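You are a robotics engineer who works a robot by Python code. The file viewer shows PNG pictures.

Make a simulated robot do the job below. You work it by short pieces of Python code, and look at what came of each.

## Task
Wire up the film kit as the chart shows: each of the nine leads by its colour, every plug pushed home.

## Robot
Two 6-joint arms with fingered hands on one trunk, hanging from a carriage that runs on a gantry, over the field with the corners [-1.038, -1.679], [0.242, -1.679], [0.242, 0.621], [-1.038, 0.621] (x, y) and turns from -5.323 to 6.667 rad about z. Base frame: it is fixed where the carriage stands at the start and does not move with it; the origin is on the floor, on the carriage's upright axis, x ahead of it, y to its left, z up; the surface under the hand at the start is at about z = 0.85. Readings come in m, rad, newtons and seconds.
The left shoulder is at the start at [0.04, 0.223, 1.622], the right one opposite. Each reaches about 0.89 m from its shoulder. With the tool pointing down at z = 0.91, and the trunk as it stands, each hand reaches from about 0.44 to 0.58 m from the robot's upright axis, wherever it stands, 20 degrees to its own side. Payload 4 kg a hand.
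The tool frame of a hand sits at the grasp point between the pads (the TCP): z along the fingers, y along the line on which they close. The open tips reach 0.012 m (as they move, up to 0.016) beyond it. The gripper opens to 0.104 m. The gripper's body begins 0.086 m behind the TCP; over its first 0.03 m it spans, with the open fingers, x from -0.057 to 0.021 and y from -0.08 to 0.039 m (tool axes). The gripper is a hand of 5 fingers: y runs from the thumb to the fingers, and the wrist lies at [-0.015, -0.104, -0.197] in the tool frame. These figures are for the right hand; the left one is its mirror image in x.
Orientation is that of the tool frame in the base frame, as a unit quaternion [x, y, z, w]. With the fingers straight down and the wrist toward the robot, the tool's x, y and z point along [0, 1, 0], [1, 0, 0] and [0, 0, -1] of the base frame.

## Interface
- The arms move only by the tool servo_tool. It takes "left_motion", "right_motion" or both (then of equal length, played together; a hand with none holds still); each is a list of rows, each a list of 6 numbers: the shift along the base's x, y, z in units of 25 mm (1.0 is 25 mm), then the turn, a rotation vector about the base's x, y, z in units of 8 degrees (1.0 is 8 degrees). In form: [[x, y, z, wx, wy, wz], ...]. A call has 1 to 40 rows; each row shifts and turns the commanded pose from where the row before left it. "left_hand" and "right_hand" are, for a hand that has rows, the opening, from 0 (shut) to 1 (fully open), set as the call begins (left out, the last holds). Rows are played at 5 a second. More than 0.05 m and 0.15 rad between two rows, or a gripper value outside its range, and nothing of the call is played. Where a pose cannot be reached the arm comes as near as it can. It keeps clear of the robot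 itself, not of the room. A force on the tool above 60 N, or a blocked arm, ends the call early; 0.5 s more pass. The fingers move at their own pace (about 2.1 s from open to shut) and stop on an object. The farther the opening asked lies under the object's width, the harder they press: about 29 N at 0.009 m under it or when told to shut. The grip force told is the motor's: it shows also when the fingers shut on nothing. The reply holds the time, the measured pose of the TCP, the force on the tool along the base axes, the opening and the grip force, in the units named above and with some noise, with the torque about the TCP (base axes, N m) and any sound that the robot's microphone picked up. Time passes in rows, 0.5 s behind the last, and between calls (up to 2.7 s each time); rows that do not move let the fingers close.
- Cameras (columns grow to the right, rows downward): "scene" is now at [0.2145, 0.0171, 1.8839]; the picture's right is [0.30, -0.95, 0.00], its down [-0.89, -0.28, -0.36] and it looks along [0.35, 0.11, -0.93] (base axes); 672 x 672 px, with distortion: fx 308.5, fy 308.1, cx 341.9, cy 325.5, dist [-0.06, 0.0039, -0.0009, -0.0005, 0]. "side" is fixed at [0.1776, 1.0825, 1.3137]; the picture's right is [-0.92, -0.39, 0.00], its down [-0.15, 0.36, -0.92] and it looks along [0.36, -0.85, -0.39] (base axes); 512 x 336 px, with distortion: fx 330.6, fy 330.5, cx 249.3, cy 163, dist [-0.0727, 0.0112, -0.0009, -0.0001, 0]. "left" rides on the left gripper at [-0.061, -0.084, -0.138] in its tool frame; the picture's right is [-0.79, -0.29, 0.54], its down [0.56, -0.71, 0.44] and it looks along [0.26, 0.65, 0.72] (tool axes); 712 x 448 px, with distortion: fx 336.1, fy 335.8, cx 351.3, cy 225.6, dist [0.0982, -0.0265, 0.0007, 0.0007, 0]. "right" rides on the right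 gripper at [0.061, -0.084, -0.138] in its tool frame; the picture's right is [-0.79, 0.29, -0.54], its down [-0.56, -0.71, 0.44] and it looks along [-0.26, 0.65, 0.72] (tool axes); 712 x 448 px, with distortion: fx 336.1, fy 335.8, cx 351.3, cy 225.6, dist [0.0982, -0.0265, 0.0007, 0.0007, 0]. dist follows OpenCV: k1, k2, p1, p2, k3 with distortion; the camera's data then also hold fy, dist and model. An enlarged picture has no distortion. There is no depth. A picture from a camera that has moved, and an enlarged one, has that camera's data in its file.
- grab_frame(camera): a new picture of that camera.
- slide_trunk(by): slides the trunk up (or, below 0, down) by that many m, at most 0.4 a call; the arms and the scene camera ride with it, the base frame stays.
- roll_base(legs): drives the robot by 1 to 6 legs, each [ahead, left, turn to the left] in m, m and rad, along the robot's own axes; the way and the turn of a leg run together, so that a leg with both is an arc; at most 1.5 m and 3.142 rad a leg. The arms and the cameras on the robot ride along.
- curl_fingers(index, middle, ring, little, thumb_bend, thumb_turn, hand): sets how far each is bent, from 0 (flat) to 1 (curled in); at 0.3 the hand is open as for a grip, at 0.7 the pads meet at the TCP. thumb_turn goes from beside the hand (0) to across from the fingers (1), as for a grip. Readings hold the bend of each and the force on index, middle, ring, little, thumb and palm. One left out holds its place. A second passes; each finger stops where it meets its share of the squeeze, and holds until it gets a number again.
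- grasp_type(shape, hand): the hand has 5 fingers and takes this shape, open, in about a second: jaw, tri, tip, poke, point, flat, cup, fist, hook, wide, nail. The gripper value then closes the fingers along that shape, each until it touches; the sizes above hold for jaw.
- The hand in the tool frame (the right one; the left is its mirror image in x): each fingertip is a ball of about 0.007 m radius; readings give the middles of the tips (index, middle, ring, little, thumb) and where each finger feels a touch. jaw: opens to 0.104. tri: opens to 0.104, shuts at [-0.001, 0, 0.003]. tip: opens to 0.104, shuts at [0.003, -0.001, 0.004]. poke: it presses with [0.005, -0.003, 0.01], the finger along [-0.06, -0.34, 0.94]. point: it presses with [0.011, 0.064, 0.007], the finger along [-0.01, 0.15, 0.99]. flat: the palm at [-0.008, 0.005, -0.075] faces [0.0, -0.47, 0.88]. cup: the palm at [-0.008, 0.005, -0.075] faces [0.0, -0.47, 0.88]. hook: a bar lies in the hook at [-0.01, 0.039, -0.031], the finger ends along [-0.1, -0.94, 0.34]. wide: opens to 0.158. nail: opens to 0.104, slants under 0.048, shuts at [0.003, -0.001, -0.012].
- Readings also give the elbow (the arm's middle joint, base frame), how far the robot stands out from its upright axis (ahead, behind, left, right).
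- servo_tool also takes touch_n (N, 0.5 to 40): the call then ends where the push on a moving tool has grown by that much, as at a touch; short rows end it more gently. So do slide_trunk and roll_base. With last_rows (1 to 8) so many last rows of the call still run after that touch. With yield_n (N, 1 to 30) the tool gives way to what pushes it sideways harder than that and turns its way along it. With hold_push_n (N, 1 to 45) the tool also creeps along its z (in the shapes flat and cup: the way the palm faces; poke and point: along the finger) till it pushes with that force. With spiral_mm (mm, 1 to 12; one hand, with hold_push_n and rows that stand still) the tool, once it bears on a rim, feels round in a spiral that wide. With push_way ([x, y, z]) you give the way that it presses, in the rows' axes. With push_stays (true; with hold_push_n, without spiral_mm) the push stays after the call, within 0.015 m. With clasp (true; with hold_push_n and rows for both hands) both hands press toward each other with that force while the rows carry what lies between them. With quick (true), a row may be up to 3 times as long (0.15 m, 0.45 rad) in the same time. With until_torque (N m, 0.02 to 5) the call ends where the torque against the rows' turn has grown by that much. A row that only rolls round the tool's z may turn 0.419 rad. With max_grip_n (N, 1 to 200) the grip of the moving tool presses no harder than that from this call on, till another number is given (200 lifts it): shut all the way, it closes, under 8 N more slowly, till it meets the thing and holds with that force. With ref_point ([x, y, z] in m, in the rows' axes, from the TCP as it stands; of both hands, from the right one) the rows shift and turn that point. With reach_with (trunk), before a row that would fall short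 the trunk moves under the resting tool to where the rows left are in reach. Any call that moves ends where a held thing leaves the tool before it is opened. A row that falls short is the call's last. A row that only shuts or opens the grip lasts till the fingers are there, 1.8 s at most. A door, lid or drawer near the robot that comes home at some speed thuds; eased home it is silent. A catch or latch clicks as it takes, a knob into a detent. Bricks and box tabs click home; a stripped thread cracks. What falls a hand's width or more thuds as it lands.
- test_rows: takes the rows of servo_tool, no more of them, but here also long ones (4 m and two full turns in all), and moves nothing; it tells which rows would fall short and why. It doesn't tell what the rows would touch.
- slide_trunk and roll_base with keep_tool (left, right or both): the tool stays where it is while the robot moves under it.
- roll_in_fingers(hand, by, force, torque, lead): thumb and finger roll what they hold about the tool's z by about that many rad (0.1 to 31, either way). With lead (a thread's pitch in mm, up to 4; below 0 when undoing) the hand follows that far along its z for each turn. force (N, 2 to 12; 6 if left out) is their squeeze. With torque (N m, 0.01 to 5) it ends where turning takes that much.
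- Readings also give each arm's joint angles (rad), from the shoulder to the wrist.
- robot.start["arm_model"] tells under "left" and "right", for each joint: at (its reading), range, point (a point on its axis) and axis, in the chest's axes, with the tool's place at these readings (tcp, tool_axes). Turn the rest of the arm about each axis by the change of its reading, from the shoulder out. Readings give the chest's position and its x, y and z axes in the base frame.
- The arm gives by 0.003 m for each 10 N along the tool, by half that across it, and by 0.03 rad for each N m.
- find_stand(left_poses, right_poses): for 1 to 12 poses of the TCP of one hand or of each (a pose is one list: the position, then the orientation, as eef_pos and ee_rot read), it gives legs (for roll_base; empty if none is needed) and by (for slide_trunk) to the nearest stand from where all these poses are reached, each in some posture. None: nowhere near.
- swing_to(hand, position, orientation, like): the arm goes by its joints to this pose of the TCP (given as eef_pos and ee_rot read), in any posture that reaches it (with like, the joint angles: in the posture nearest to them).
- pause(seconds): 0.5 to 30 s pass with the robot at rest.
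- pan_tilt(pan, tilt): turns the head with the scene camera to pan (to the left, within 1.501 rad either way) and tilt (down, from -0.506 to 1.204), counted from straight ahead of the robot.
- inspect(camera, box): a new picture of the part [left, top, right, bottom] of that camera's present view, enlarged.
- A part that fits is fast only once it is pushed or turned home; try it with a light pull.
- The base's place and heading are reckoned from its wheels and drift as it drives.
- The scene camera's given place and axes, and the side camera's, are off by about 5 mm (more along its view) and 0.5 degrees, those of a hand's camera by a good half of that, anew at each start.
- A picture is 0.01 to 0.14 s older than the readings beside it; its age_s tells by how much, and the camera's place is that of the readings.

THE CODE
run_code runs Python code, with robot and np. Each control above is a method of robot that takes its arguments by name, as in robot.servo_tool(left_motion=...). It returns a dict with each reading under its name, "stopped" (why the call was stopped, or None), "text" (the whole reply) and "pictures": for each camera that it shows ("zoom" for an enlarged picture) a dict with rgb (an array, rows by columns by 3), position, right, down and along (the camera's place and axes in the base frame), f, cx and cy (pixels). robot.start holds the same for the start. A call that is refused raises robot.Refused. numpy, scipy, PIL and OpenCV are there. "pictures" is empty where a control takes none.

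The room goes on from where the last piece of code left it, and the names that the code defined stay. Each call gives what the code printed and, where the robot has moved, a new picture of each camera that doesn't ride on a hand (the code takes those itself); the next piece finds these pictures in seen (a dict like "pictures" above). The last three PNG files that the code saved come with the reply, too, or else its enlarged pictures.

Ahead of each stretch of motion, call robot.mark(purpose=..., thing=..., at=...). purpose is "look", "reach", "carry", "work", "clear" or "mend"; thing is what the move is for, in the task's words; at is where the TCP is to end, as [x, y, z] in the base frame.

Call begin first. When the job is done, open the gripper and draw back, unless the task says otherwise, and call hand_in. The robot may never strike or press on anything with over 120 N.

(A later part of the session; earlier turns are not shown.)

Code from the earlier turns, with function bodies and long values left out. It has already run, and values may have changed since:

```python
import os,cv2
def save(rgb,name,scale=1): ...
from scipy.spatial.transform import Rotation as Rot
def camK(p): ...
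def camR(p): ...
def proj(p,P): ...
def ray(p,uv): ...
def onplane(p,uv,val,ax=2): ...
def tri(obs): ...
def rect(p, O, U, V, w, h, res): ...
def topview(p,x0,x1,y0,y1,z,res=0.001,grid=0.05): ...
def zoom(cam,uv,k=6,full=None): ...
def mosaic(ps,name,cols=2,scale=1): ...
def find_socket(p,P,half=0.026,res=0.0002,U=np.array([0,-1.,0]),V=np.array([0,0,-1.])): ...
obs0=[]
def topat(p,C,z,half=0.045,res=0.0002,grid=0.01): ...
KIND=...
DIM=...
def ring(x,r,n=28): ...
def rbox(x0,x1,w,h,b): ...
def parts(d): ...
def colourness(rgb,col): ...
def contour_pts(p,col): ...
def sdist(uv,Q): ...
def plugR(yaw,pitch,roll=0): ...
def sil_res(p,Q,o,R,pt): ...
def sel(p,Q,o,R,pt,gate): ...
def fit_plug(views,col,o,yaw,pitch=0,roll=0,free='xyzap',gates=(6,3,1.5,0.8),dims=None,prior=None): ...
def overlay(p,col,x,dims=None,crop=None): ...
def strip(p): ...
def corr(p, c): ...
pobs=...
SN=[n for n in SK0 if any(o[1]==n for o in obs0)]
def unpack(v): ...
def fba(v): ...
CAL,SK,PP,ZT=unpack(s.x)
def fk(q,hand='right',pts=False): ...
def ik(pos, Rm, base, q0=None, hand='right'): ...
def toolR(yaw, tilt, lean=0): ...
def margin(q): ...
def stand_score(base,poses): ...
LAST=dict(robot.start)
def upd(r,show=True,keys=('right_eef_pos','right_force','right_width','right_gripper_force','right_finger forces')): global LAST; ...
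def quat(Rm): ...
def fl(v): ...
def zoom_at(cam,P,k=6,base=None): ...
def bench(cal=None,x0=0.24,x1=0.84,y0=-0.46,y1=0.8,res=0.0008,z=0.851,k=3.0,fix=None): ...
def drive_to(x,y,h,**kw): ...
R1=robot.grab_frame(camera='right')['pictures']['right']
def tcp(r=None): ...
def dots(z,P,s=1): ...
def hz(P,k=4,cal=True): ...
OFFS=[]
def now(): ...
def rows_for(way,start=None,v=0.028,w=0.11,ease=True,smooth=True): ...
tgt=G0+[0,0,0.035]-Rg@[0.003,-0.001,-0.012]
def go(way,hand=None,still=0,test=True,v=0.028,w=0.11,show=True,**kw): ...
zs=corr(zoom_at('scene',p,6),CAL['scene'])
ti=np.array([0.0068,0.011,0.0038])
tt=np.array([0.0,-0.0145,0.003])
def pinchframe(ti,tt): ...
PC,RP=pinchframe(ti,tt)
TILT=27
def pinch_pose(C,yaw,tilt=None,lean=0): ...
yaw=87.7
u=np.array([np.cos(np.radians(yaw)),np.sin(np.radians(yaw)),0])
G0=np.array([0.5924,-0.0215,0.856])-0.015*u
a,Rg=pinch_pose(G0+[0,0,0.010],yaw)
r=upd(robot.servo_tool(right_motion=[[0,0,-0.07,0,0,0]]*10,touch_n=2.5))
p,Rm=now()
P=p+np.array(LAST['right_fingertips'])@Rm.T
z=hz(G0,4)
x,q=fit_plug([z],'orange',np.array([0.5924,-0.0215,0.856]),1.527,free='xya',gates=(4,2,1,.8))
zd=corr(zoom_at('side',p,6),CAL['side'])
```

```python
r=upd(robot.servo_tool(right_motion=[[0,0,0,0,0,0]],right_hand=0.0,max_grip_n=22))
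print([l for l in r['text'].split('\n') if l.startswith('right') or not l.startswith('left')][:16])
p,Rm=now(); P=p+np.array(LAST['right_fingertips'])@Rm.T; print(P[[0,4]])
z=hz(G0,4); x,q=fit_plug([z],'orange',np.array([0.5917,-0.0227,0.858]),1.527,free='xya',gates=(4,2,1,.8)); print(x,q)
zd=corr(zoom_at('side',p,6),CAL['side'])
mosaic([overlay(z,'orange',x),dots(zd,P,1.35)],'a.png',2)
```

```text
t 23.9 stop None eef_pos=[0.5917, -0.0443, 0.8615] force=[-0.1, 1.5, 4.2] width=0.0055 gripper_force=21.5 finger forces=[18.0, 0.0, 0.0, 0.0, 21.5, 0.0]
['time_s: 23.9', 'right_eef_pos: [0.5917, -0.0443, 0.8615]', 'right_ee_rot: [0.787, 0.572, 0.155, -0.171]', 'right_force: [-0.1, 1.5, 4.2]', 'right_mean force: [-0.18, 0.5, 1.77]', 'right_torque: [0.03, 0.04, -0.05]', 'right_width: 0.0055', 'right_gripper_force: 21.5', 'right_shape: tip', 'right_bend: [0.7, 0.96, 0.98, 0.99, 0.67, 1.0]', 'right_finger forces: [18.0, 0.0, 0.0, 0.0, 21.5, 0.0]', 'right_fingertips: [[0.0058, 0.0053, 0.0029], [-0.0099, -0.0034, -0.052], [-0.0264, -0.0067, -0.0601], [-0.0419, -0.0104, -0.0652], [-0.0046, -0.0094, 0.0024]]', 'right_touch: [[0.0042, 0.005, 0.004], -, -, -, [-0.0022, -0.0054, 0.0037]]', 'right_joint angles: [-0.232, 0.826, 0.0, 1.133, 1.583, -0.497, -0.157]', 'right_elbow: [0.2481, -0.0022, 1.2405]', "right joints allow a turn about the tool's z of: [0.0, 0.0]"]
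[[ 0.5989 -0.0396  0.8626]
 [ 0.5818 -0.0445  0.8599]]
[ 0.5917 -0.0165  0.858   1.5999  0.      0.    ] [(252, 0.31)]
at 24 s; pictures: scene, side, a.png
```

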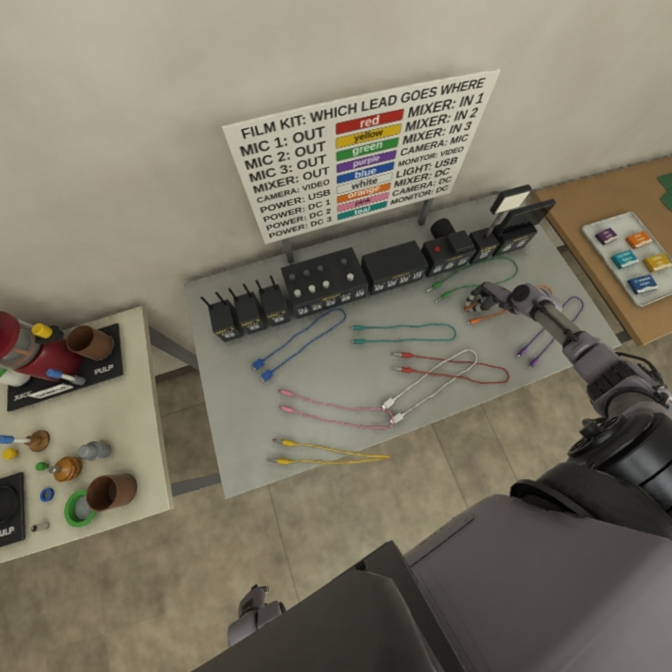

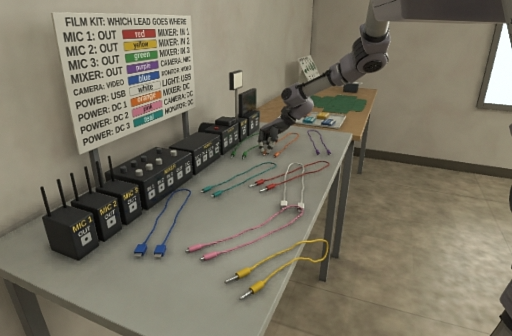

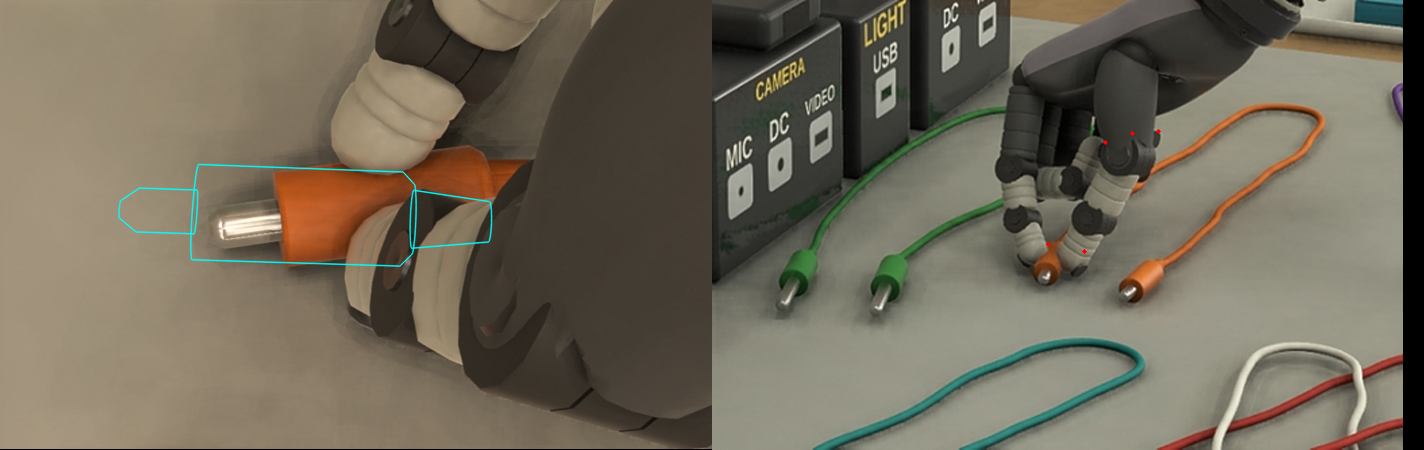

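```python
print(LAST['right_touch'])
import re
def touches(r=None):
    r=r or LAST; l=[a for a in r['text'].split('\n') if a.startswith('right_touch')]
    if not l: return []
    return [np.array(eval(m)) for m in re.findall(r'\[[-0-9., e]+\]',l[0])]
def fit_multi(views,col,o,yaw,pitch,free='xyzap',spread=0.003,gates=(4,2,1,.6),dims=None,roll=0):
    best=None; pt=parts(dims or DIM[KIND[col]]); Qs=[contour_pts(p,col) for p in views]
    for dx in (0,-1,1):
      for dy in (0,-.2,.2):
        o1=np.array(o)+plugR(yaw,pitch)@[dx*spread,0,0]
        try: x,q=fit_plug(views,col,o1,yaw+dy,pitch,roll,free=free,gates=gates,dims=dims)
        except Exception as e: continue
        n=sum((np.abs(sil_res(p,Q,x[:3],plugR(*x[3:]),pt))<0.2).sum() for p,Q in zip(views,Qs))
        if best is None or n>best[0]: best=(n,x,q)
    return best[1],best[2]
z=hz(G0,5)
x,q=fit_multi([z],'orange',[0.588,-0.028,0.858],np.radians(102),0,free='xya'); print(x,np.degrees(x[3:]),q)
x2,q=fit_plug([z],'orange',x[:3],x[3],free='xyzap',gates=(1,.6)); print(x2,np.degrees(x2[3:]),q)
p,Rm=now()
for y in (x,x2): print('in hand',Rm.T@(y[:3]-p),Rm.T@plugR(*y[3:])[:,0])
print([p+Rm@t for t in touches()])
mosaic([overlay(z,'orange',x),overlay(z,'orange',x2)],'a.png',2)
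```

```text
[[0.0042, 0.005, 0.004], None, None, None, [-0.0022, -0.0054, 0.0037]]
[ 0.5914 -0.0273  0.858   1.7901  0.      0.    ] [102.5667   0.       0.    ] [(438, 0.09)]
[ 0.5913 -0.0271  0.858   1.7633 -0.0595  0.    ] [101.0307  -3.4092   0.    ] [(437, 0.09)]
in hand [ 0.012  -0.0049  0.0122] [ 0.7637 -0.4832  0.4281]
in hand [ 0.0121 -0.005   0.0123] [ 0.7485 -0.4533  0.484 ]
[array([ 0.5982, -0.0404,  0.861 ]), array([ 0.5863, -0.043 ,  0.8594])]
at 24 s; pictures: a.png
```

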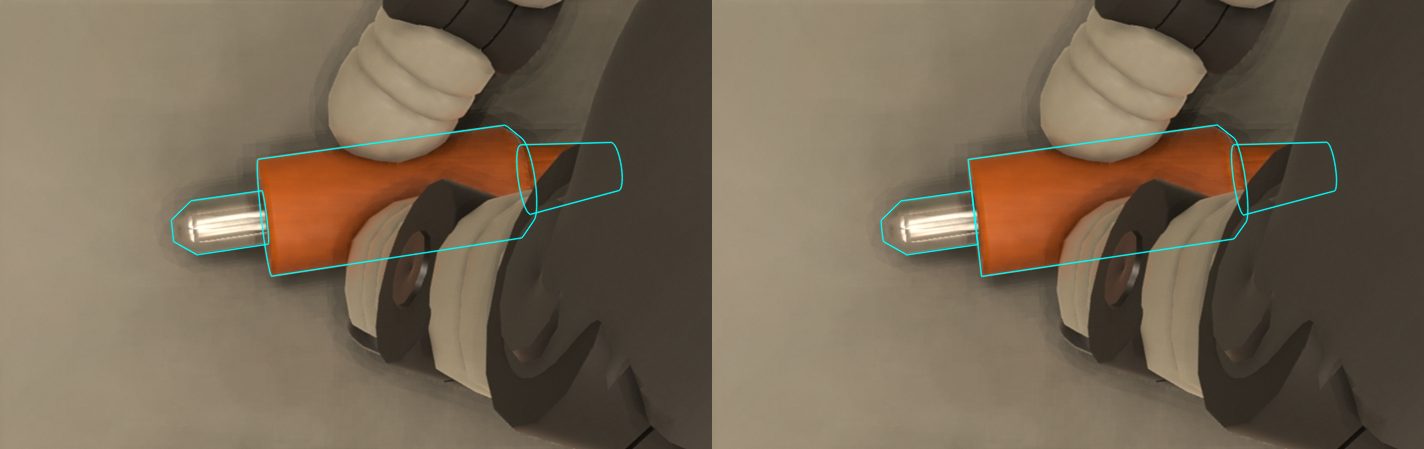

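```python
HP=(Rm.T@(x[:3]-p),Rm.T@plugR(*x[3:]))
def x_from(HP,p,Rm):
    e=Rot.from_matrix(Rm@HP[1]).as_euler('ZYX'); return np.r_[p+Rm@HP[0],e[0],-e[1],e[2]]
robot.mark(purpose='carry',thing='orange lead, first plug, to POWER DC 1',at=[0.715,0.212,0.89])
r=upd(robot.servo_tool(right_motion=[[0,0,.15,0,0,0],[0,.05,.3,0,0,0],[0,.15,.4,0,0,0],[0,.3,.4,0,0,0],[0,.3,.3,0,0,0]]))
print(r['right_fingertips'],touches())
p,Rm=now(); x0=x_from(HP,p,Rm); z=hz(x0[:3]-[0,.008,0],5)
x,q=fit_multi([z],'orange',x0[:3],x0[3],x0[4]); print(x,np.degrees(x[3:]),q); print('in hand',Rm.T@(x[:3]-p),Rm.T@plugR(*x[3:])[:,0])
zd=corr(zoom_at('side',p,6),CAL['side'])
mosaic([overlay(z,'orange',x),dots(zd,x[:3],1.35)],'a.png',2)
```

```text
t 25.1 stop stopped in row 4 (right hand): the held thing left the tool; the commanded pose is now the measured one eef_pos=[0.5903, -0.0427, 0.8728] force=[-0.1, -0.1, 0.1] width=0.0 gripper_force=19.8 finger forces=[0.0, 0.0, 0.0, 0.1, 0.0, 0.1]
[[0.0059, 0.0027, 0.0038], [-0.0099, -0.0036, -0.0463], [-0.0263, -0.0076, -0.0567], [-0.0414, -0.0103, -0.062], [-0.0023, -0.0054, 0.0031]] []
[ 0.5918 -0.0273  0.861   1.7639 -0.071   0.    ] [101.0616  -4.0666   0.    ] [(225, 0.06)]
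in hand [ 0.0077 -0.002   0.0179] [ 0.7428 -0.4522  0.4938]
at 25 s; pictures: scene, side, a.png
```

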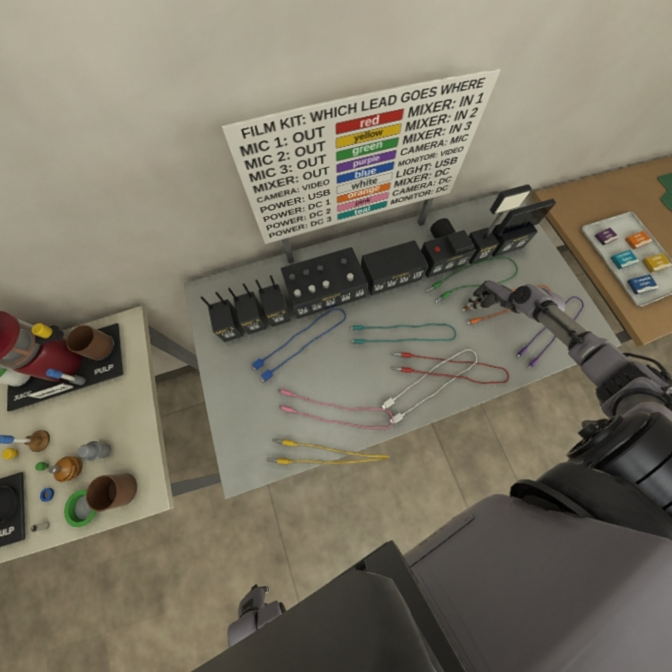

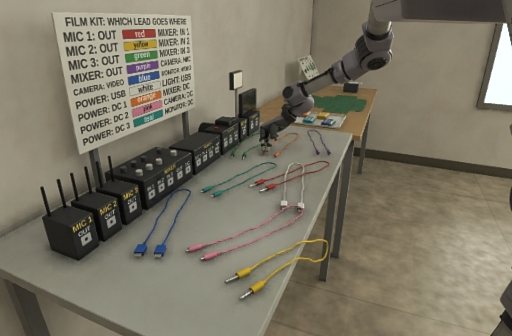

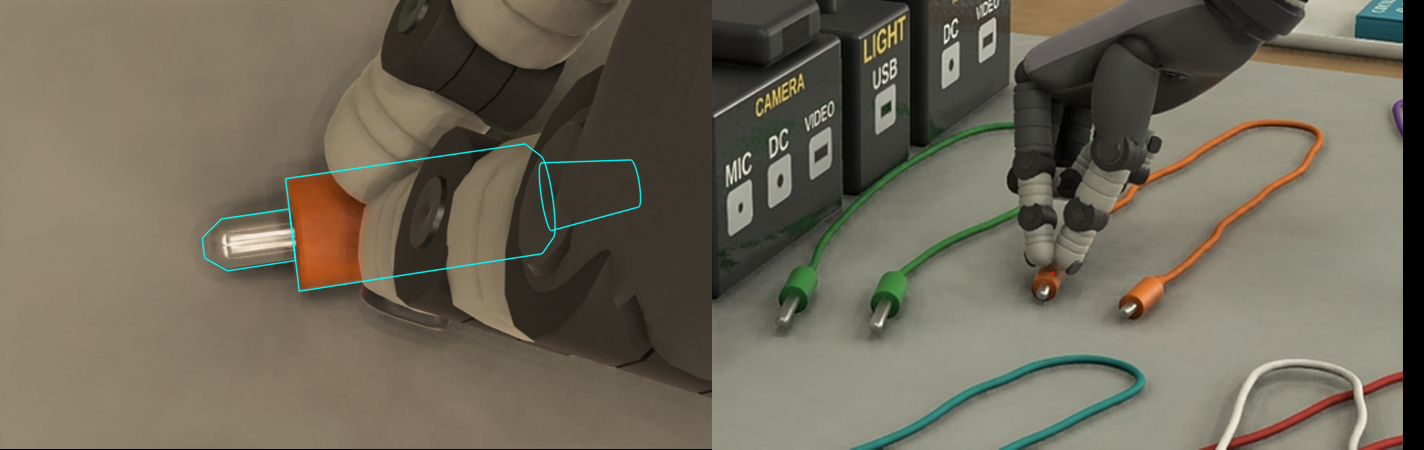

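```python
PC=np.array([0.0035,-0.001,-0.0122]); TILT=20
def skewframe(sk,lev=3):
    y=np.array([np.sin(np.radians(sk)),np.cos(np.radians(sk)),np.tan(np.radians(lev))]); return pinchframe(y,-y)[1]
RP=skewframe(14)
yaw=87.6; u=np.array([np.cos(np.radians(yaw)),np.sin(np.radians(yaw)),0]); F0=np.array([0.548,-0.0216,0.858]); G0=F0-0.018*u
robot.mark(purpose='mend',thing='orange lead, outer plug',at=fl(G0))
a,Rg=pinch_pose(G0+[0,0,0.042],yaw)
p,Rm=now()
r=go([(p+[-0.004,0,0.01],None),(a,Rg)],v=0.015,w=0.06)
upd(robot.grasp_type(shape='nail',hand='right'))
a2,_=pinch_pose(G0+[0,0,0.028],yaw)
rows=[[0,0,0,0,0,0]]*3+[[0,0,float((a2-a)[2]/0.025/4),0,0,0]]*4
r=upd(robot.servo_tool(right_motion=rows,right_hand=0.205))
p,Rm=now(); P=p+np.array(LAST['right_fingertips'])@Rm.T; print(LAST['right_fingertips'],P[[0,4]])
z=hz(G0+[0,0,0.01],3.5); x,q=fit_multi([z],'orange',F0,np.radians(yaw),0,free='xya'); print(x,q)
zd=corr(zoom_at('side',p,6),CAL['side'])
mosaic([overlay(z,'orange',x),dots(zd,P,1.35)],'a.png',2)
```

```text
t 26.8 stop None eef_pos=[0.5483, -0.0375, 0.8874] force=[-0.4, 0.6, -0.3] width=0.0 gripper_force=22.2 finger forces=[0.0, 0.0, 0.0, 0.0, 0.0, 0.0]
t 27.7 stop None eef_pos=[0.5481, -0.0376, 0.8873] force=[0.0, 0.0, 0.7] width=0.0965 gripper_force=0.2 finger forces=[0.0, 0.0, 0.0, 0.1, 0.0, 0.0]
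t 31.2 stop None eef_pos=[0.5484, -0.0404, 0.8739] force=[0.6, 0.5, -0.1] width=0.0224 gripper_force=0.0 finger forces=[0.0, 0.0, 0.1, 0.0, 0.0, 0.0]
[[0.0073, 0.0162, -0.0119], [-0.0096, -0.0038, -0.0467], [-0.0266, -0.0064, -0.0553], [-0.0422, -0.0097, -0.0623], [0.0011, -0.0194, -0.013]] [[ 0.5641 -0.0419  0.8872]
 [ 0.5282 -0.0377  0.8875]]
[ 0.5463 -0.0224  0.858   1.5373  0.      0.    ] [(307, 0.13)]
at 31 s; pictures: scene, side, a.png
```

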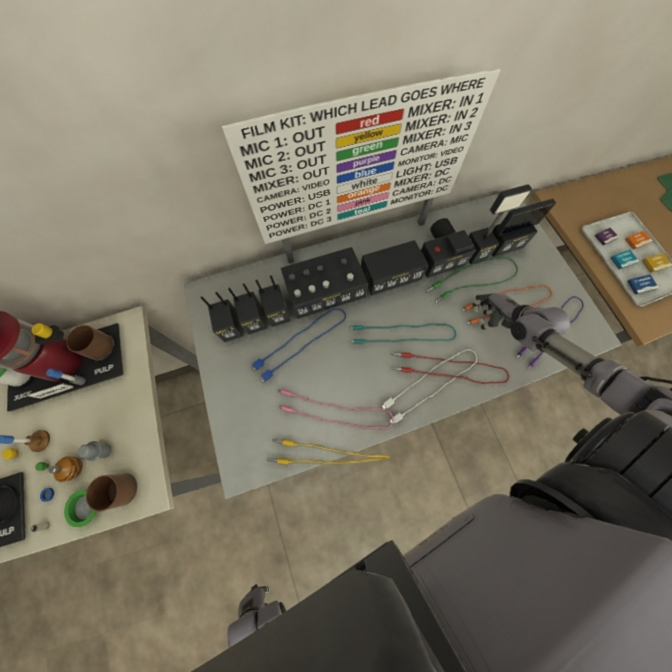

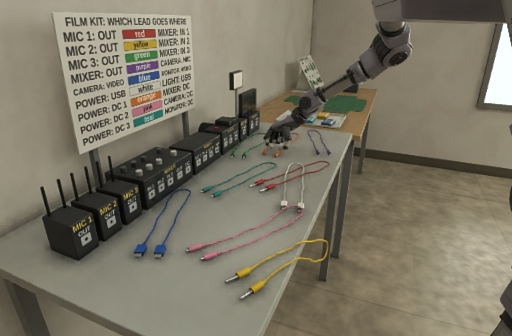

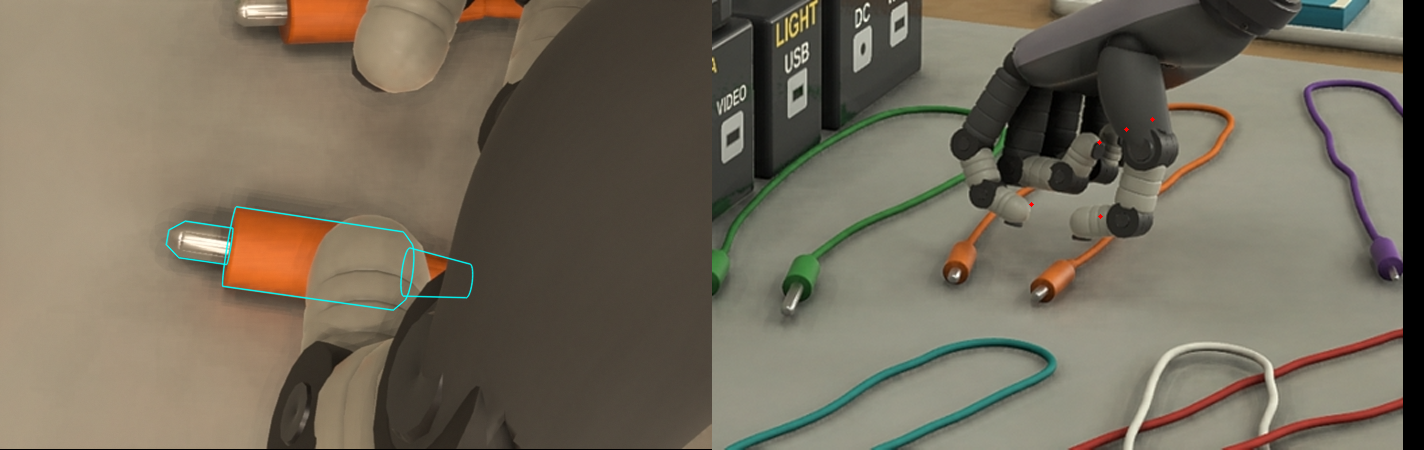

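```python
F0=x[:3]; yaw=np.degrees(x[3]); u=plugR(x[3],0)[:,0]; G0=F0-0.018*u
a,Rg=pinch_pose(G0+[0,0,0.007],yaw)
rows=rows_for([(a,Rg)],v=0.008)+[[0,0,-0.06,0,0,0]]*8
r=upd(robot.servo_tool(right_motion=rows,touch_n=2.5))
p,Rm=now(); P=p+np.array(LAST['right_fingertips'])@Rm.T; print(P[[0,4]],[p+Rm@t for t in touches()])
r=upd(robot.servo_tool(right_motion=[[0,0,0,0,0,0]]*5,right_hand=0.0,max_grip_n=8,hold_push_n=3,push_way=[0,0,-1]))
p,Rm=now(); P=p+np.array(LAST['right_fingertips'])@Rm.T; print(LAST['right_fingertips'],P[[0,4]],touches(),[p+Rm@t for t in touches()])
z=hz(G0+[0,0.005,0.0],5); x,q=fit_multi([z],'orange',F0,np.radians(yaw),0,free='xya'); print(x,np.degrees(x[3]),q)
zd=corr(zoom_at('side',p,6),CAL['side'])
mosaic([overlay(z,'orange',x),dots(zd,P,1.35)],'a.png',2)
```

```text
t 34.0 stop stopped in row 10 (right hand): the force on the tool changed by as much as was asked; the commanded pose now lies on the row's line, as far along as the tool got eef_pos=[0.5479, -0.0399, 0.8448] force=[-1.0, 0.2, 2.5] width=0.022 gripper_force=0.0 finger forces=[0.0, 0.0, 0.0, 0.0, 2.8, 0.1]
[[ 0.5644 -0.0421  0.8585]
 [ 0.5285 -0.038   0.8587]] [array([ 0.5336, -0.0422,  0.8506])]
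t 36.5 stop None eef_pos=[0.5484, -0.0398, 0.8443] force=[-0.7, 2.4, 4.0] width=0.0082 gripper_force=8.6 finger forces=[5.8, 0.0, 0.0, 0.0, 8.3, 0.0]
[[0.0073, 0.008, -0.0123], [-0.0102, -0.0021, -0.0596], [-0.0271, -0.0036, -0.0659], [-0.0425, -0.0078, -0.0711], [-0.0001, -0.0122, -0.0142]] [[ 0.5566 -0.0391  0.8591]
 [ 0.5351 -0.0406  0.859 ]] [array([ 0.005 ,  0.0041, -0.0119]), array([-0.0006, -0.0086, -0.0104])] [array([ 0.5523, -0.0399,  0.858 ]), array([ 0.5387, -0.0408,  0.8551])]
[ 0.5484 -0.0224  0.858   1.5649  0.      0.    ] 89.66117740649317 [(582, 0.12)]
at 37 s; pictures: scene, side, a.png
```

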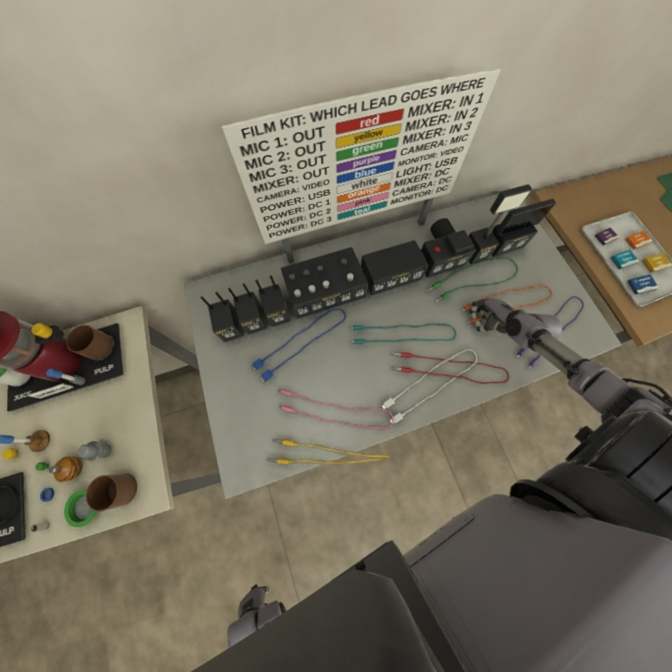

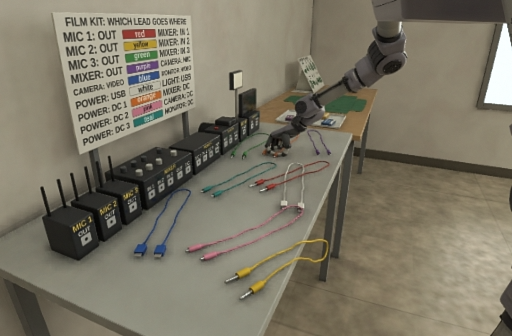

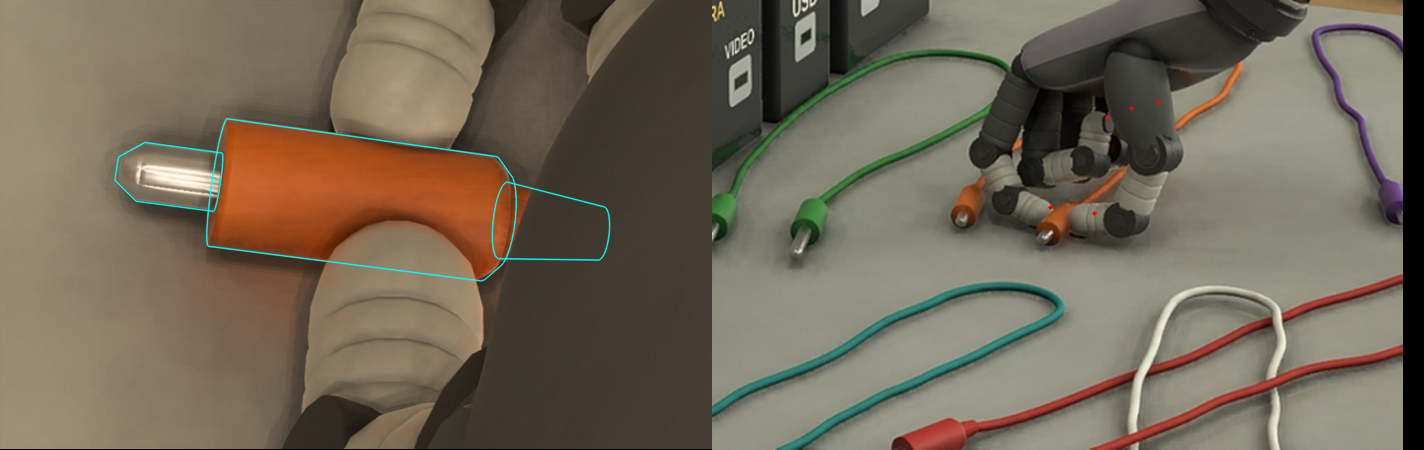

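```python
ZT=0.8506
x,q=fit_plug([z],'orange',np.r_[x[:2],ZT+0.0062],x[3],free='xya',gates=(2,1,.6))
HP=(Rm.T@(x[:3]-p),Rm.T@plugR(*x[3:])); print('table',HP[0],HP[1][:,0])
robot.mark(purpose='carry',thing='orange lead, first plug, to MIXER DC',at=[0.715,0.2765,0.88])
r=upd(robot.servo_tool(right_motion=[[0,0,.15,0,0,0],[0,0,.3,0,0,0],[0,.05,.32,0,0,0],[0,.2,.35,0,0,0],[0,.3,.3,0,0,0]]))
print(r['right_fingertips'],touches())
p,Rm=now(); x0=x_from(HP,p,Rm); z=hz(x0[:3]-[0,.008,0],5)
x,q=fit_multi([z],'orange',x0[:3],x0[3],x0[4]); print(x,np.degrees(x[3:]),q); print('in hand',Rm.T@(x[:3]-p),Rm.T@plugR(*x[3:])[:,0])
zd=corr(zoom_at('side',p,6),CAL['side'])
mosaic([overlay(z,'orange',x),dots(zd,x[:3],1.35)],'a.png',2)
```

```text
table [ 0.0192 -0.0038 -0.0051] [ 0.9    -0.2752  0.3381]
t 38.0 stop None eef_pos=[0.546, -0.0248, 0.8802] force=[0.6, -0.3, -0.3] width=0.0064 gripper_force=3.5 finger forces=[3.7, 0.0, 0.0, 0.0, 3.4, 0.0]
[[0.0073, 0.008, -0.0123], [-0.0104, -0.0029, -0.0549], [-0.0264, -0.0049, -0.063], [-0.0423, -0.0074, -0.0683], [-0.0001, -0.0139, -0.0129]] [array([ 0.005 ,  0.0029, -0.0103]), array([ 0.0015, -0.0081, -0.0112])]
[ 0.5476 -0.0082  0.8906  1.5333 -0.083   0.    ] [87.8514 -4.7555  0.    ] [(610, 0.09)]
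in hand [ 0.019  -0.0042 -0.0035] [ 0.8756 -0.2431  0.4173]
at 38 s; pictures: scene, side, a.png
```

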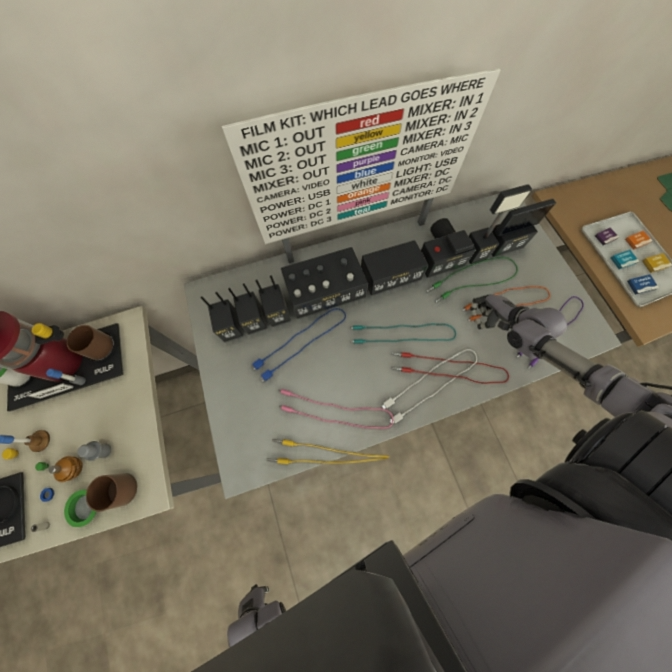

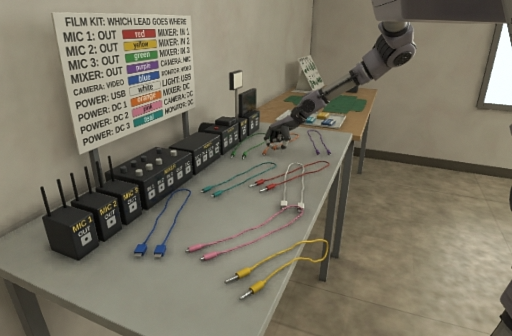

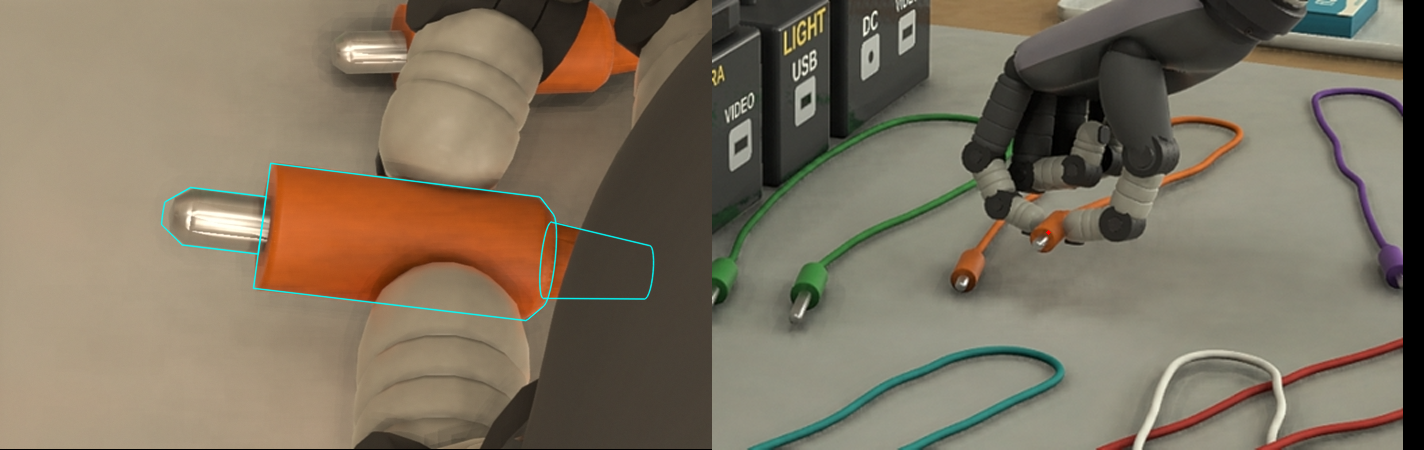

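```python
def pose_for(HP,F,yaw=0,pitch=0,lean=0):
    Rw=plugR(np.radians(yaw),np.radians(pitch),-np.radians(lean)); Rm=Rw@HP[1].T
    return np.array(F)-Rm@HP[0],Rm
S=SK['MDC']+[0,0.003,0.003]
a,Ri=pose_for(HP,S-[0.0095+0.03,0,0])
m1,R1_=pose_for(HP,[0.57,0.10,0.92],65); m2,R2_=pose_for(HP,[0.64,0.24,0.915],18)
for pp,RR in ((m1,R1_),(m2,R2_),(a,Ri)): print(ik(pp,RR,(0.137,0.46,0.21,1.473),LAST['right_joint angles']))
r=go([(m1,R1_),(m2,R2_),(a,Ri)],hand=0.0,max_grip_n=14,v=0.025,w=0.09)
print(r['right_fingertips'],touches(),r['right_joint angles'])
p,Rm=now(); x0=x_from(HP,p,Rm)
full=robot.grab_frame(camera='right')['pictures']['right']
z=hz(x0[:3]+[0.008,0,0],3)
x,q=fit_multi([z],'orange',x0[:3],x0[3],x0[4]); print(x,np.degrees(x[3:]),q); print('in hand',Rm.T@(x[:3]-p),Rm.T@plugR(*x[3:])[:,0])
zd=corr(zoom_at('side',p,6),CAL['side']); zs=corr(zoom_at('scene',p,6),CAL['scene'])
mosaic([full,overlay(z,'orange',x),dots(zd,x[:3],1.35),dots(zs,x[:3])[110:560]],'a.png',2)
```

```text
(array([-0.5161,  0.4912,  0.    ,  1.7455, -0.1239, -0.6842,  1.492 ]), 1.0894516125953007e-13)
(array([-0.0319, -0.1466,  0.    ,  1.4204, -0.8544, -1.2752,  2.0647]), 1.2517491362980718e-11)
(array([ 0.3186, -0.1879,  0.    ,  0.8778, -0.8843, -1.4006,  2.5016]), 3.632554260277584e-10)
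t 42.6 stop None eef_pos=[0.6817, 0.2804, 0.8766] force=[0.2, -1.3, -0.4] width=0.0054 gripper_force=6.0 finger forces=[6.0, 0.1, 0.0, 0.1, 5.8, 0.0]
[[0.0073, 0.008, -0.0123], [-0.0101, -0.0018, -0.0588], [-0.0269, -0.0037, -0.0651], [-0.043, -0.0074, -0.0707], [0.0001, -0.0138, -0.0133]] [array([ 0.0043,  0.0043, -0.0093]), array([ 0.0019, -0.008 , -0.0098])] [0.332, -0.185, 0.0, 0.855, -0.885, -1.398, 2.51]
[0.6982 0.2799 0.8877 0.0743 0.1733 0.    ] [4.256  9.9279 0.    ] [(335, 0.06)]
in hand [ 0.0187 -0.004  -0.0047] [ 0.924  -0.3438  0.1676]
at 43 s; pictures: scene, side, a.png
```

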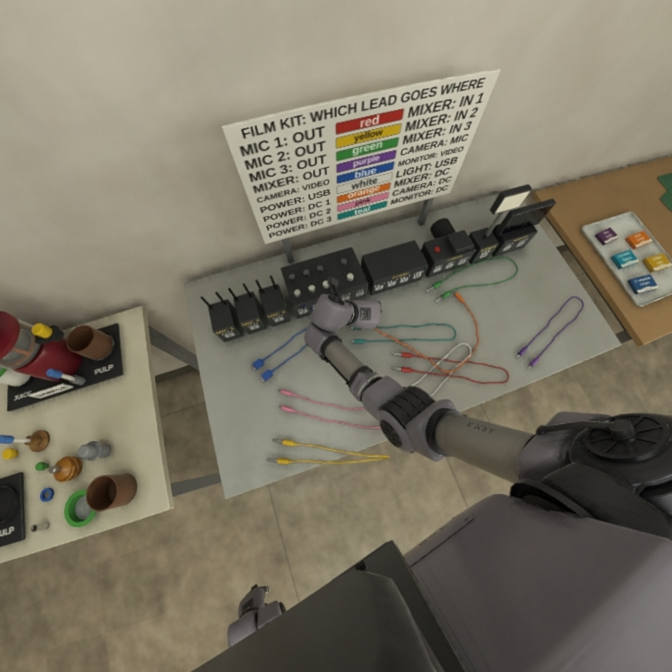

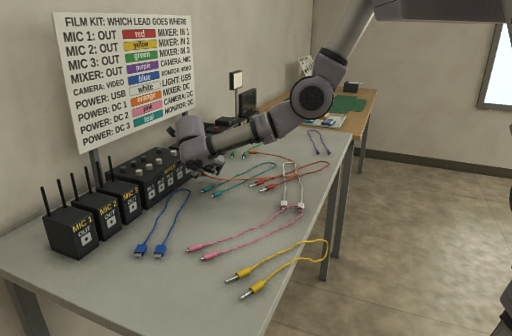

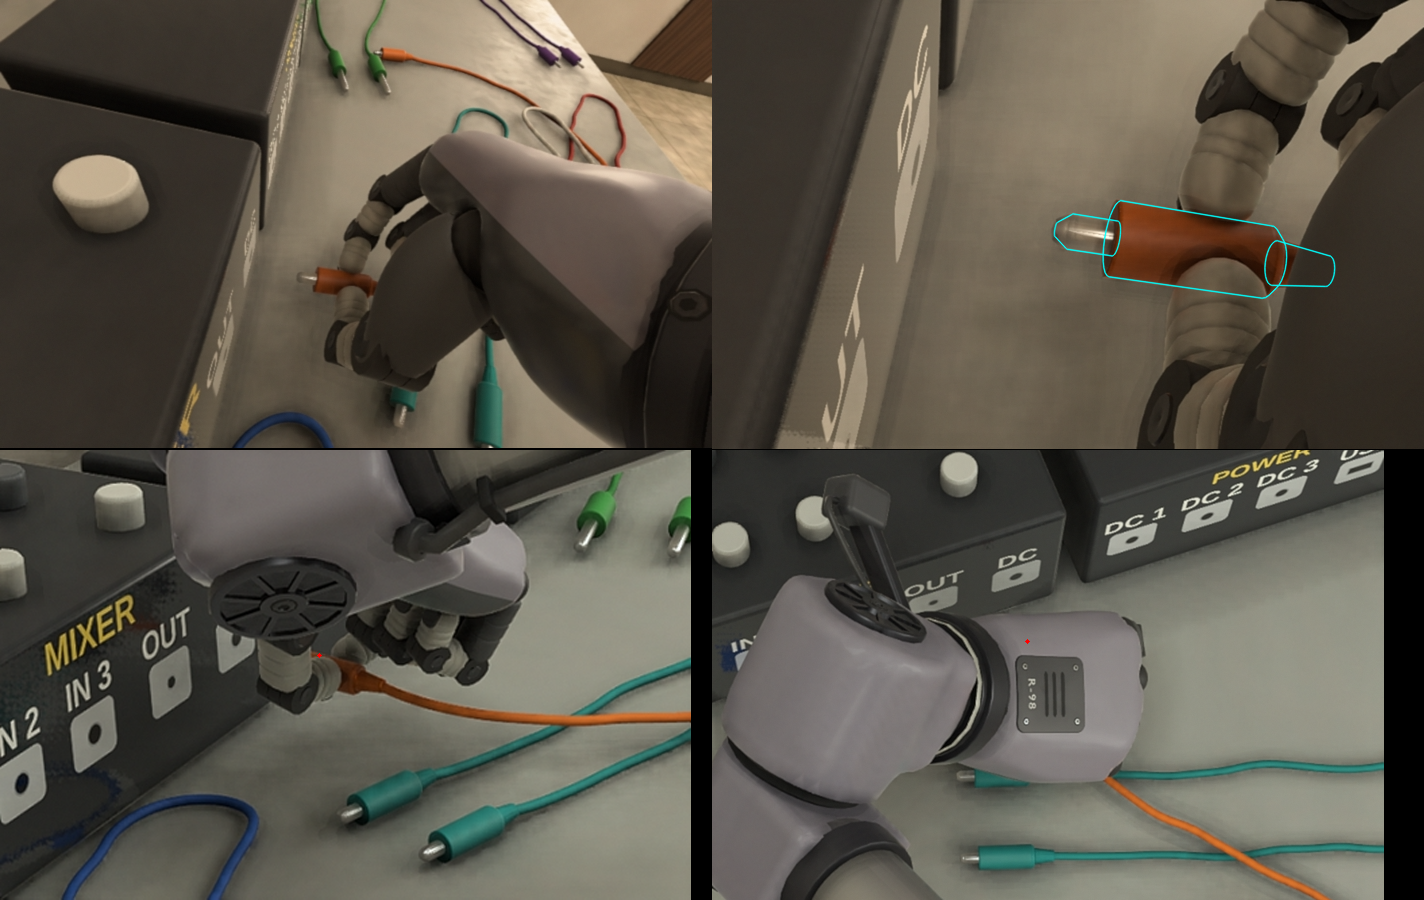

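```python
print({k:v for k,v in PP.items()})
def shifted(p,d,yaw=0,about=None):
    q=dict(p); Rz=Rot.from_euler('z',yaw).as_matrix(); c=np.array(p['position'] if about is None else about)
    q['position']=c+Rz@(np.array(p['position'])-c)+d
    for k in ('right','down','along'): q[k]=Rz@p[k]
    return q
def plate_template(kind,half,res):
    n=int(round(2*half/res)); a=(np.arange(n)*res-half)*1000; U,V=np.meshgrid(a,a)
    def rb(w,h,r): return np.hypot(np.maximum(np.abs(U)-w+r,0),np.maximum(np.abs(V)-h+r,0))+np.minimum(np.maximum(np.abs(U)-w+r,np.abs(V)-h+r),0)-r
    hole={'dc':np.hypot(U,V)-3.3,'jack':np.hypot(U,V)-3.75,'mini':np.hypot(U,V)-2.25,'usb':rb(6.75,2.85,.2),'hdmi':rb(7.8,2.85,.2)}[kind]
    d=np.maximum(rb(13.1,11.1,2.5),-hole); w=(rb(13.1,11.1,2.5)<2.5)&(V>-12.3)
    return np.clip(0.5-d/0.8,0,1),w
SKIND={'MIC1':'jack','MIC2':'jack','MIC3':'jack','IN1':'jack','IN2':'jack','IN3':'jack','OUT':'mini','MDC':'dc','DC1':'dc','DC2':'dc','DC3':'dc','PUSB':'usb','CMIC':'mini','CDC':'dc','CVID':'hdmi','LUSB':'usb','NDC':'dc','NVID':'hdmi'}
def plate_img(p,P,half=0.017,res=0.00025):
    n=int(round(2*half/res)); return rect(p,np.array(P)+[0,half,half],[0,-1,0],[0,0,-1],n,n,res)
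def plate_ncc(p,n,d,half=0.017,res=0.00025):
    T,w=TEMPL[SKIND[n]]; g=plate_img(p,SK[n]+d).astype('float32').min(2); g=cv2.GaussianBlur(g,(0,0),0.8)
    a=g[w]-g[w].mean(); b=T[w]-T[w].mean(); return float(a@b/np.sqrt((a@a)*(b@b)+1e-9))
TEMPL={k:plate_template(k,0.017,0.00025) for k in DIM}
from scipy.optimize import minimize
def locate(views,d0=np.zeros(3),span=0.004):
    # views: (picture, socket name); gives d so that the socket lies at SK+d in the pictures' frame
    f=lambda v:-np.mean([plate_ncc(p,n,v/1000) for p,n in views])
    c=sorted([(f(v),tuple(v)) for v in [np.array(d0)*1000+np.array([i,j,k])*span*1000 for i in (-1,-.5,0,.5,1) for j in (-1,0,1) for k in (-1,0,1)]])
    best=min([minimize(f,np.array(v),method='Nelder-Mead',options=dict(xatol=.02,fatol=1e-5,initial_simplex=np.array(v)+np.vstack([np.zeros(3),np.eye(3)*1.5]))) for _,v in c[:2]],key=lambda s:s.fun)
    return best.x/1000,[round(plate_ncc(p,n,best.x/1000),3) for p,n in views]
V=[(hz(SK[n]+[0,0.003,0],4),n) for n in ('MDC','OUT')]
d,c=locate(V); print('hand, now',d,c)
T=[plate_img(p_,SK[n]+d) for p_,n in V]
for v in V: print(locate([v],d,0.001))
R1c=corr(R1,CAL['right']); print('hand, R1',locate([(R1c,n) for n in ('DC1','DC2','DC3','PUSB','CMIC','CDC','CVID')]))
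print('side',locate([(zd,n) for n in ('OUT','IN3')]))
print('scene',locate([(zs,n) for n in ('MDC','DC1','DC2','DC3')]))
for key,yw in ((('teal',0),72.4),(('teal',1),72.3),(('green',1),104.7)):
    o=PP[key]+0.014*plugR(np.radians(yw),0)[:,0]; zz=hz(o+d,4); y,q=fit_multi([zz],key[0],o+d,np.radians(yw),0,free='xya'); print(key,y[:3]-o-d,np.degrees(y[3]),q)
mosaic(T,'a.png',2,2)
```

```text
{('green', 0): array([0.6604, 0.0092, 0.8536]), ('green', 1): array([0.7033, 0.0205, 0.8536]), ('orange', 0): array([ 0.5938, -0.0385,  0.8526]), ('orange', 1): array([ 0.5495, -0.0367,  0.8526]), ('red', 0): array([0.4781, 0.227 , 0.8536]), ('red', 1): array([0.5194, 0.2096, 0.8536]), ('teal', 0): array([0.6072, 0.3286, 0.8526]), ('teal', 1): array([0.6496, 0.3153, 0.8526])}
hand, now [ 0.0043 -0.0004  0.0043] [0.345, 0.399]
(array([0.0045, 0.0154, 0.0031]), [0.374])
(array([ 0.0042, -0.0004,  0.0044]), [0.399])
hand, R1 (array([-0.0003,  0.0024, -0.0004]), [0.955, 0.956, 0.957, 0.954, 0.958, 0.96, 0.949])
side (array([-0.0005,  0.001 ,  0.0004]), [0.976, 0.977])
scene (array([-0.0036, -0.0037,  0.0021]), [0.963, 0.966, 0.965, 0.963])
('teal', 0) [-0.0098 -0.0051  0.    ] 73.05961993509484 [(580, 0.16)]
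('teal', 1) [0.008  0.0114 0.    ] 69.83656980734797 [(66, 0.05)]
('green', 1) [-0.0104  0.0046  0.    ] 104.99531972826094 [(141, 0.07)]
at 43 s; pictures: a.png
```

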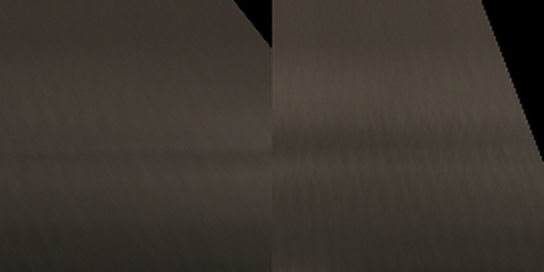

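```python
def raw(p,cam):
    # undo corr
    c=CAL[cam]; M2=camR(p); M=(M2.T@Rot.from_rotvec(c[3:]).as_matrix().T).T; q=strip(p); q['right'],q['down'],q['along']=M; q['position']=np.array(p['position'])-M.T@c[:3]; return q
d,c=locate(V,np.array([-0.0055,0,0.002]),0.003); print(d,c)
OB=[(cam,0,n,z_,uv,0.4 if cam in('scene','side') else 0.8) for cam,n,z_,uv in obs0]+[(cam,0,n,z_,uv,0.7 if cam in('scene','side') else 1.5) for n,cam,z_,uv,_ in pobs]
T=[]
for p_,n in V:
    dd,c=locate([(p_,n)],d,0.0005); print(n,dd,c); T.append(plate_img(p_,SK[n]+dd)); OB.append(('right',1,n,raw(p_,'right'),proj(p_,SK[n]+dd)[0],3))
for n in ('DC1','DC2','DC3','PUSB','CMIC','CDC','CVID'):
    X,im,_=find_socket(R1c,SK[n]+[0,.002,0]); 
    if X is not None: OB.append(('right',1,n,raw(R1c,'right'),proj(R1c,X)[0],0.35))
for key,yw in ((('green',0),104.7),(('green',1),104.7),(('orange',0),87.5),(('orange',1),87.5)):
    o=PP[key]+0.014*plugR(np.radians(yw),0)[:,0]; y,q=fit_multi([R1c],key[0],o+[0,.002,0],np.radians(yw),0,free='xya',gates=(4,2,1.2)); print(key,y[:3]-o,q)
    OB.append(('right',1,key,raw(R1c,'right'),proj(R1c,y[:3]-0.014*plugR(*y[3:])[:,0])[0],0.5))
for key,yw in ((('teal',0),72.4),(('green',1),104.7)):
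    o=PP[key]+0.014*plugR(np.radians(yw),0)[:,0]; dd=np.array([-0.0055,0,0.002]); zz=hz(o+dd,4); y,q=fit_multi([zz],key[0],o+dd,np.radians(yw),0,free='xya'); print(key,y[:3]-o,q)
    OB.append(('right',1,key,raw(zz,'right'),proj(zz,y[:3]-0.014*plugR(*y[3:])[:,0])[0],3))
scf=robot.grab_frame(camera='scene')['pictures']['scene']
for n in SK:
    z_=corr(zoom('scene',proj(scf,SK[n])[0],6),CAL['scene']); X,im,_=find_socket(z_,SK[n]+[-.0036,-.0037,.002])
    if X is not None and n in SN: OB.append(('scene',1,n,raw(z_,'scene'),proj(z_,X)[0],0.4))
for key,yw in ((('teal',0),72.4),(('green',1),104.7),(('red',0),62.6),(('red',1),64)):
    o=PP[key]+0.014*plugR(np.radians(yw),0)[:,0]; dd=np.array([-.0036,-.0037,.002]); zz=corr(zoom('scene',proj(scf,o)[0],6),CAL['scene']); y,q=fit_multi([zz],key[0],o+dd,np.radians(yw),0,free='xya'); print(key,y[:3]-o,q)
    if q[0][0]>90: OB.append(('scene',1,key,raw(zz,'scene'),proj(zz,y[:3]-0.014*plugR(*y[3:])[:,0])[0],0.7))
print(len(OB)); print(np.array(OFFS).mean(0),np.array(OFFS).std(0))
mosaic(T,'a.png',2,2)
```

```text
[-0.0074 -0.005  -0.    ] [0.83, 0.681]
MDC [-0.0073 -0.0057 -0.0007] [0.851]
OUT [-0.0071 -0.0055 -0.0031] [0.712]
('green', 0) [-0.0008  0.0021  0.    ] [(96, 0.37)]
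('green', 1) [-0.0011  0.0021  0.    ] [(87, 0.32)]
('orange', 0) [-0.0011  0.0026  0.    ] [(76, 0.23)]
('orange', 1) [-0.0004  0.0029  0.    ] [(84, 0.24)]
('teal', 0) [-0.0069 -0.0051  0.002 ] [(601, 0.16)]
('green', 1) [-0.0065 -0.0003  0.002 ] [(152, 0.08)]
('teal', 0) [-0.0037 -0.004   0.002 ] [(162, 0.13)]
('green', 1) [-0.0037 -0.0042  0.002 ] [(112, 0.2)]
('red', 0) [-0.0029 -0.0032  0.002 ] [(165, 0.14)]
('red', 1) [-0.0037 -0.0042  0.002 ] [(158, 0.13)]
101
[ 0.0618 -0.0847 -0.1385 -0.0032 -0.0021  0.0016] [0.0007 0.0006 0.0009 0.0018 0.0014 0.0015]
at 43 s; pictures: a.png
```

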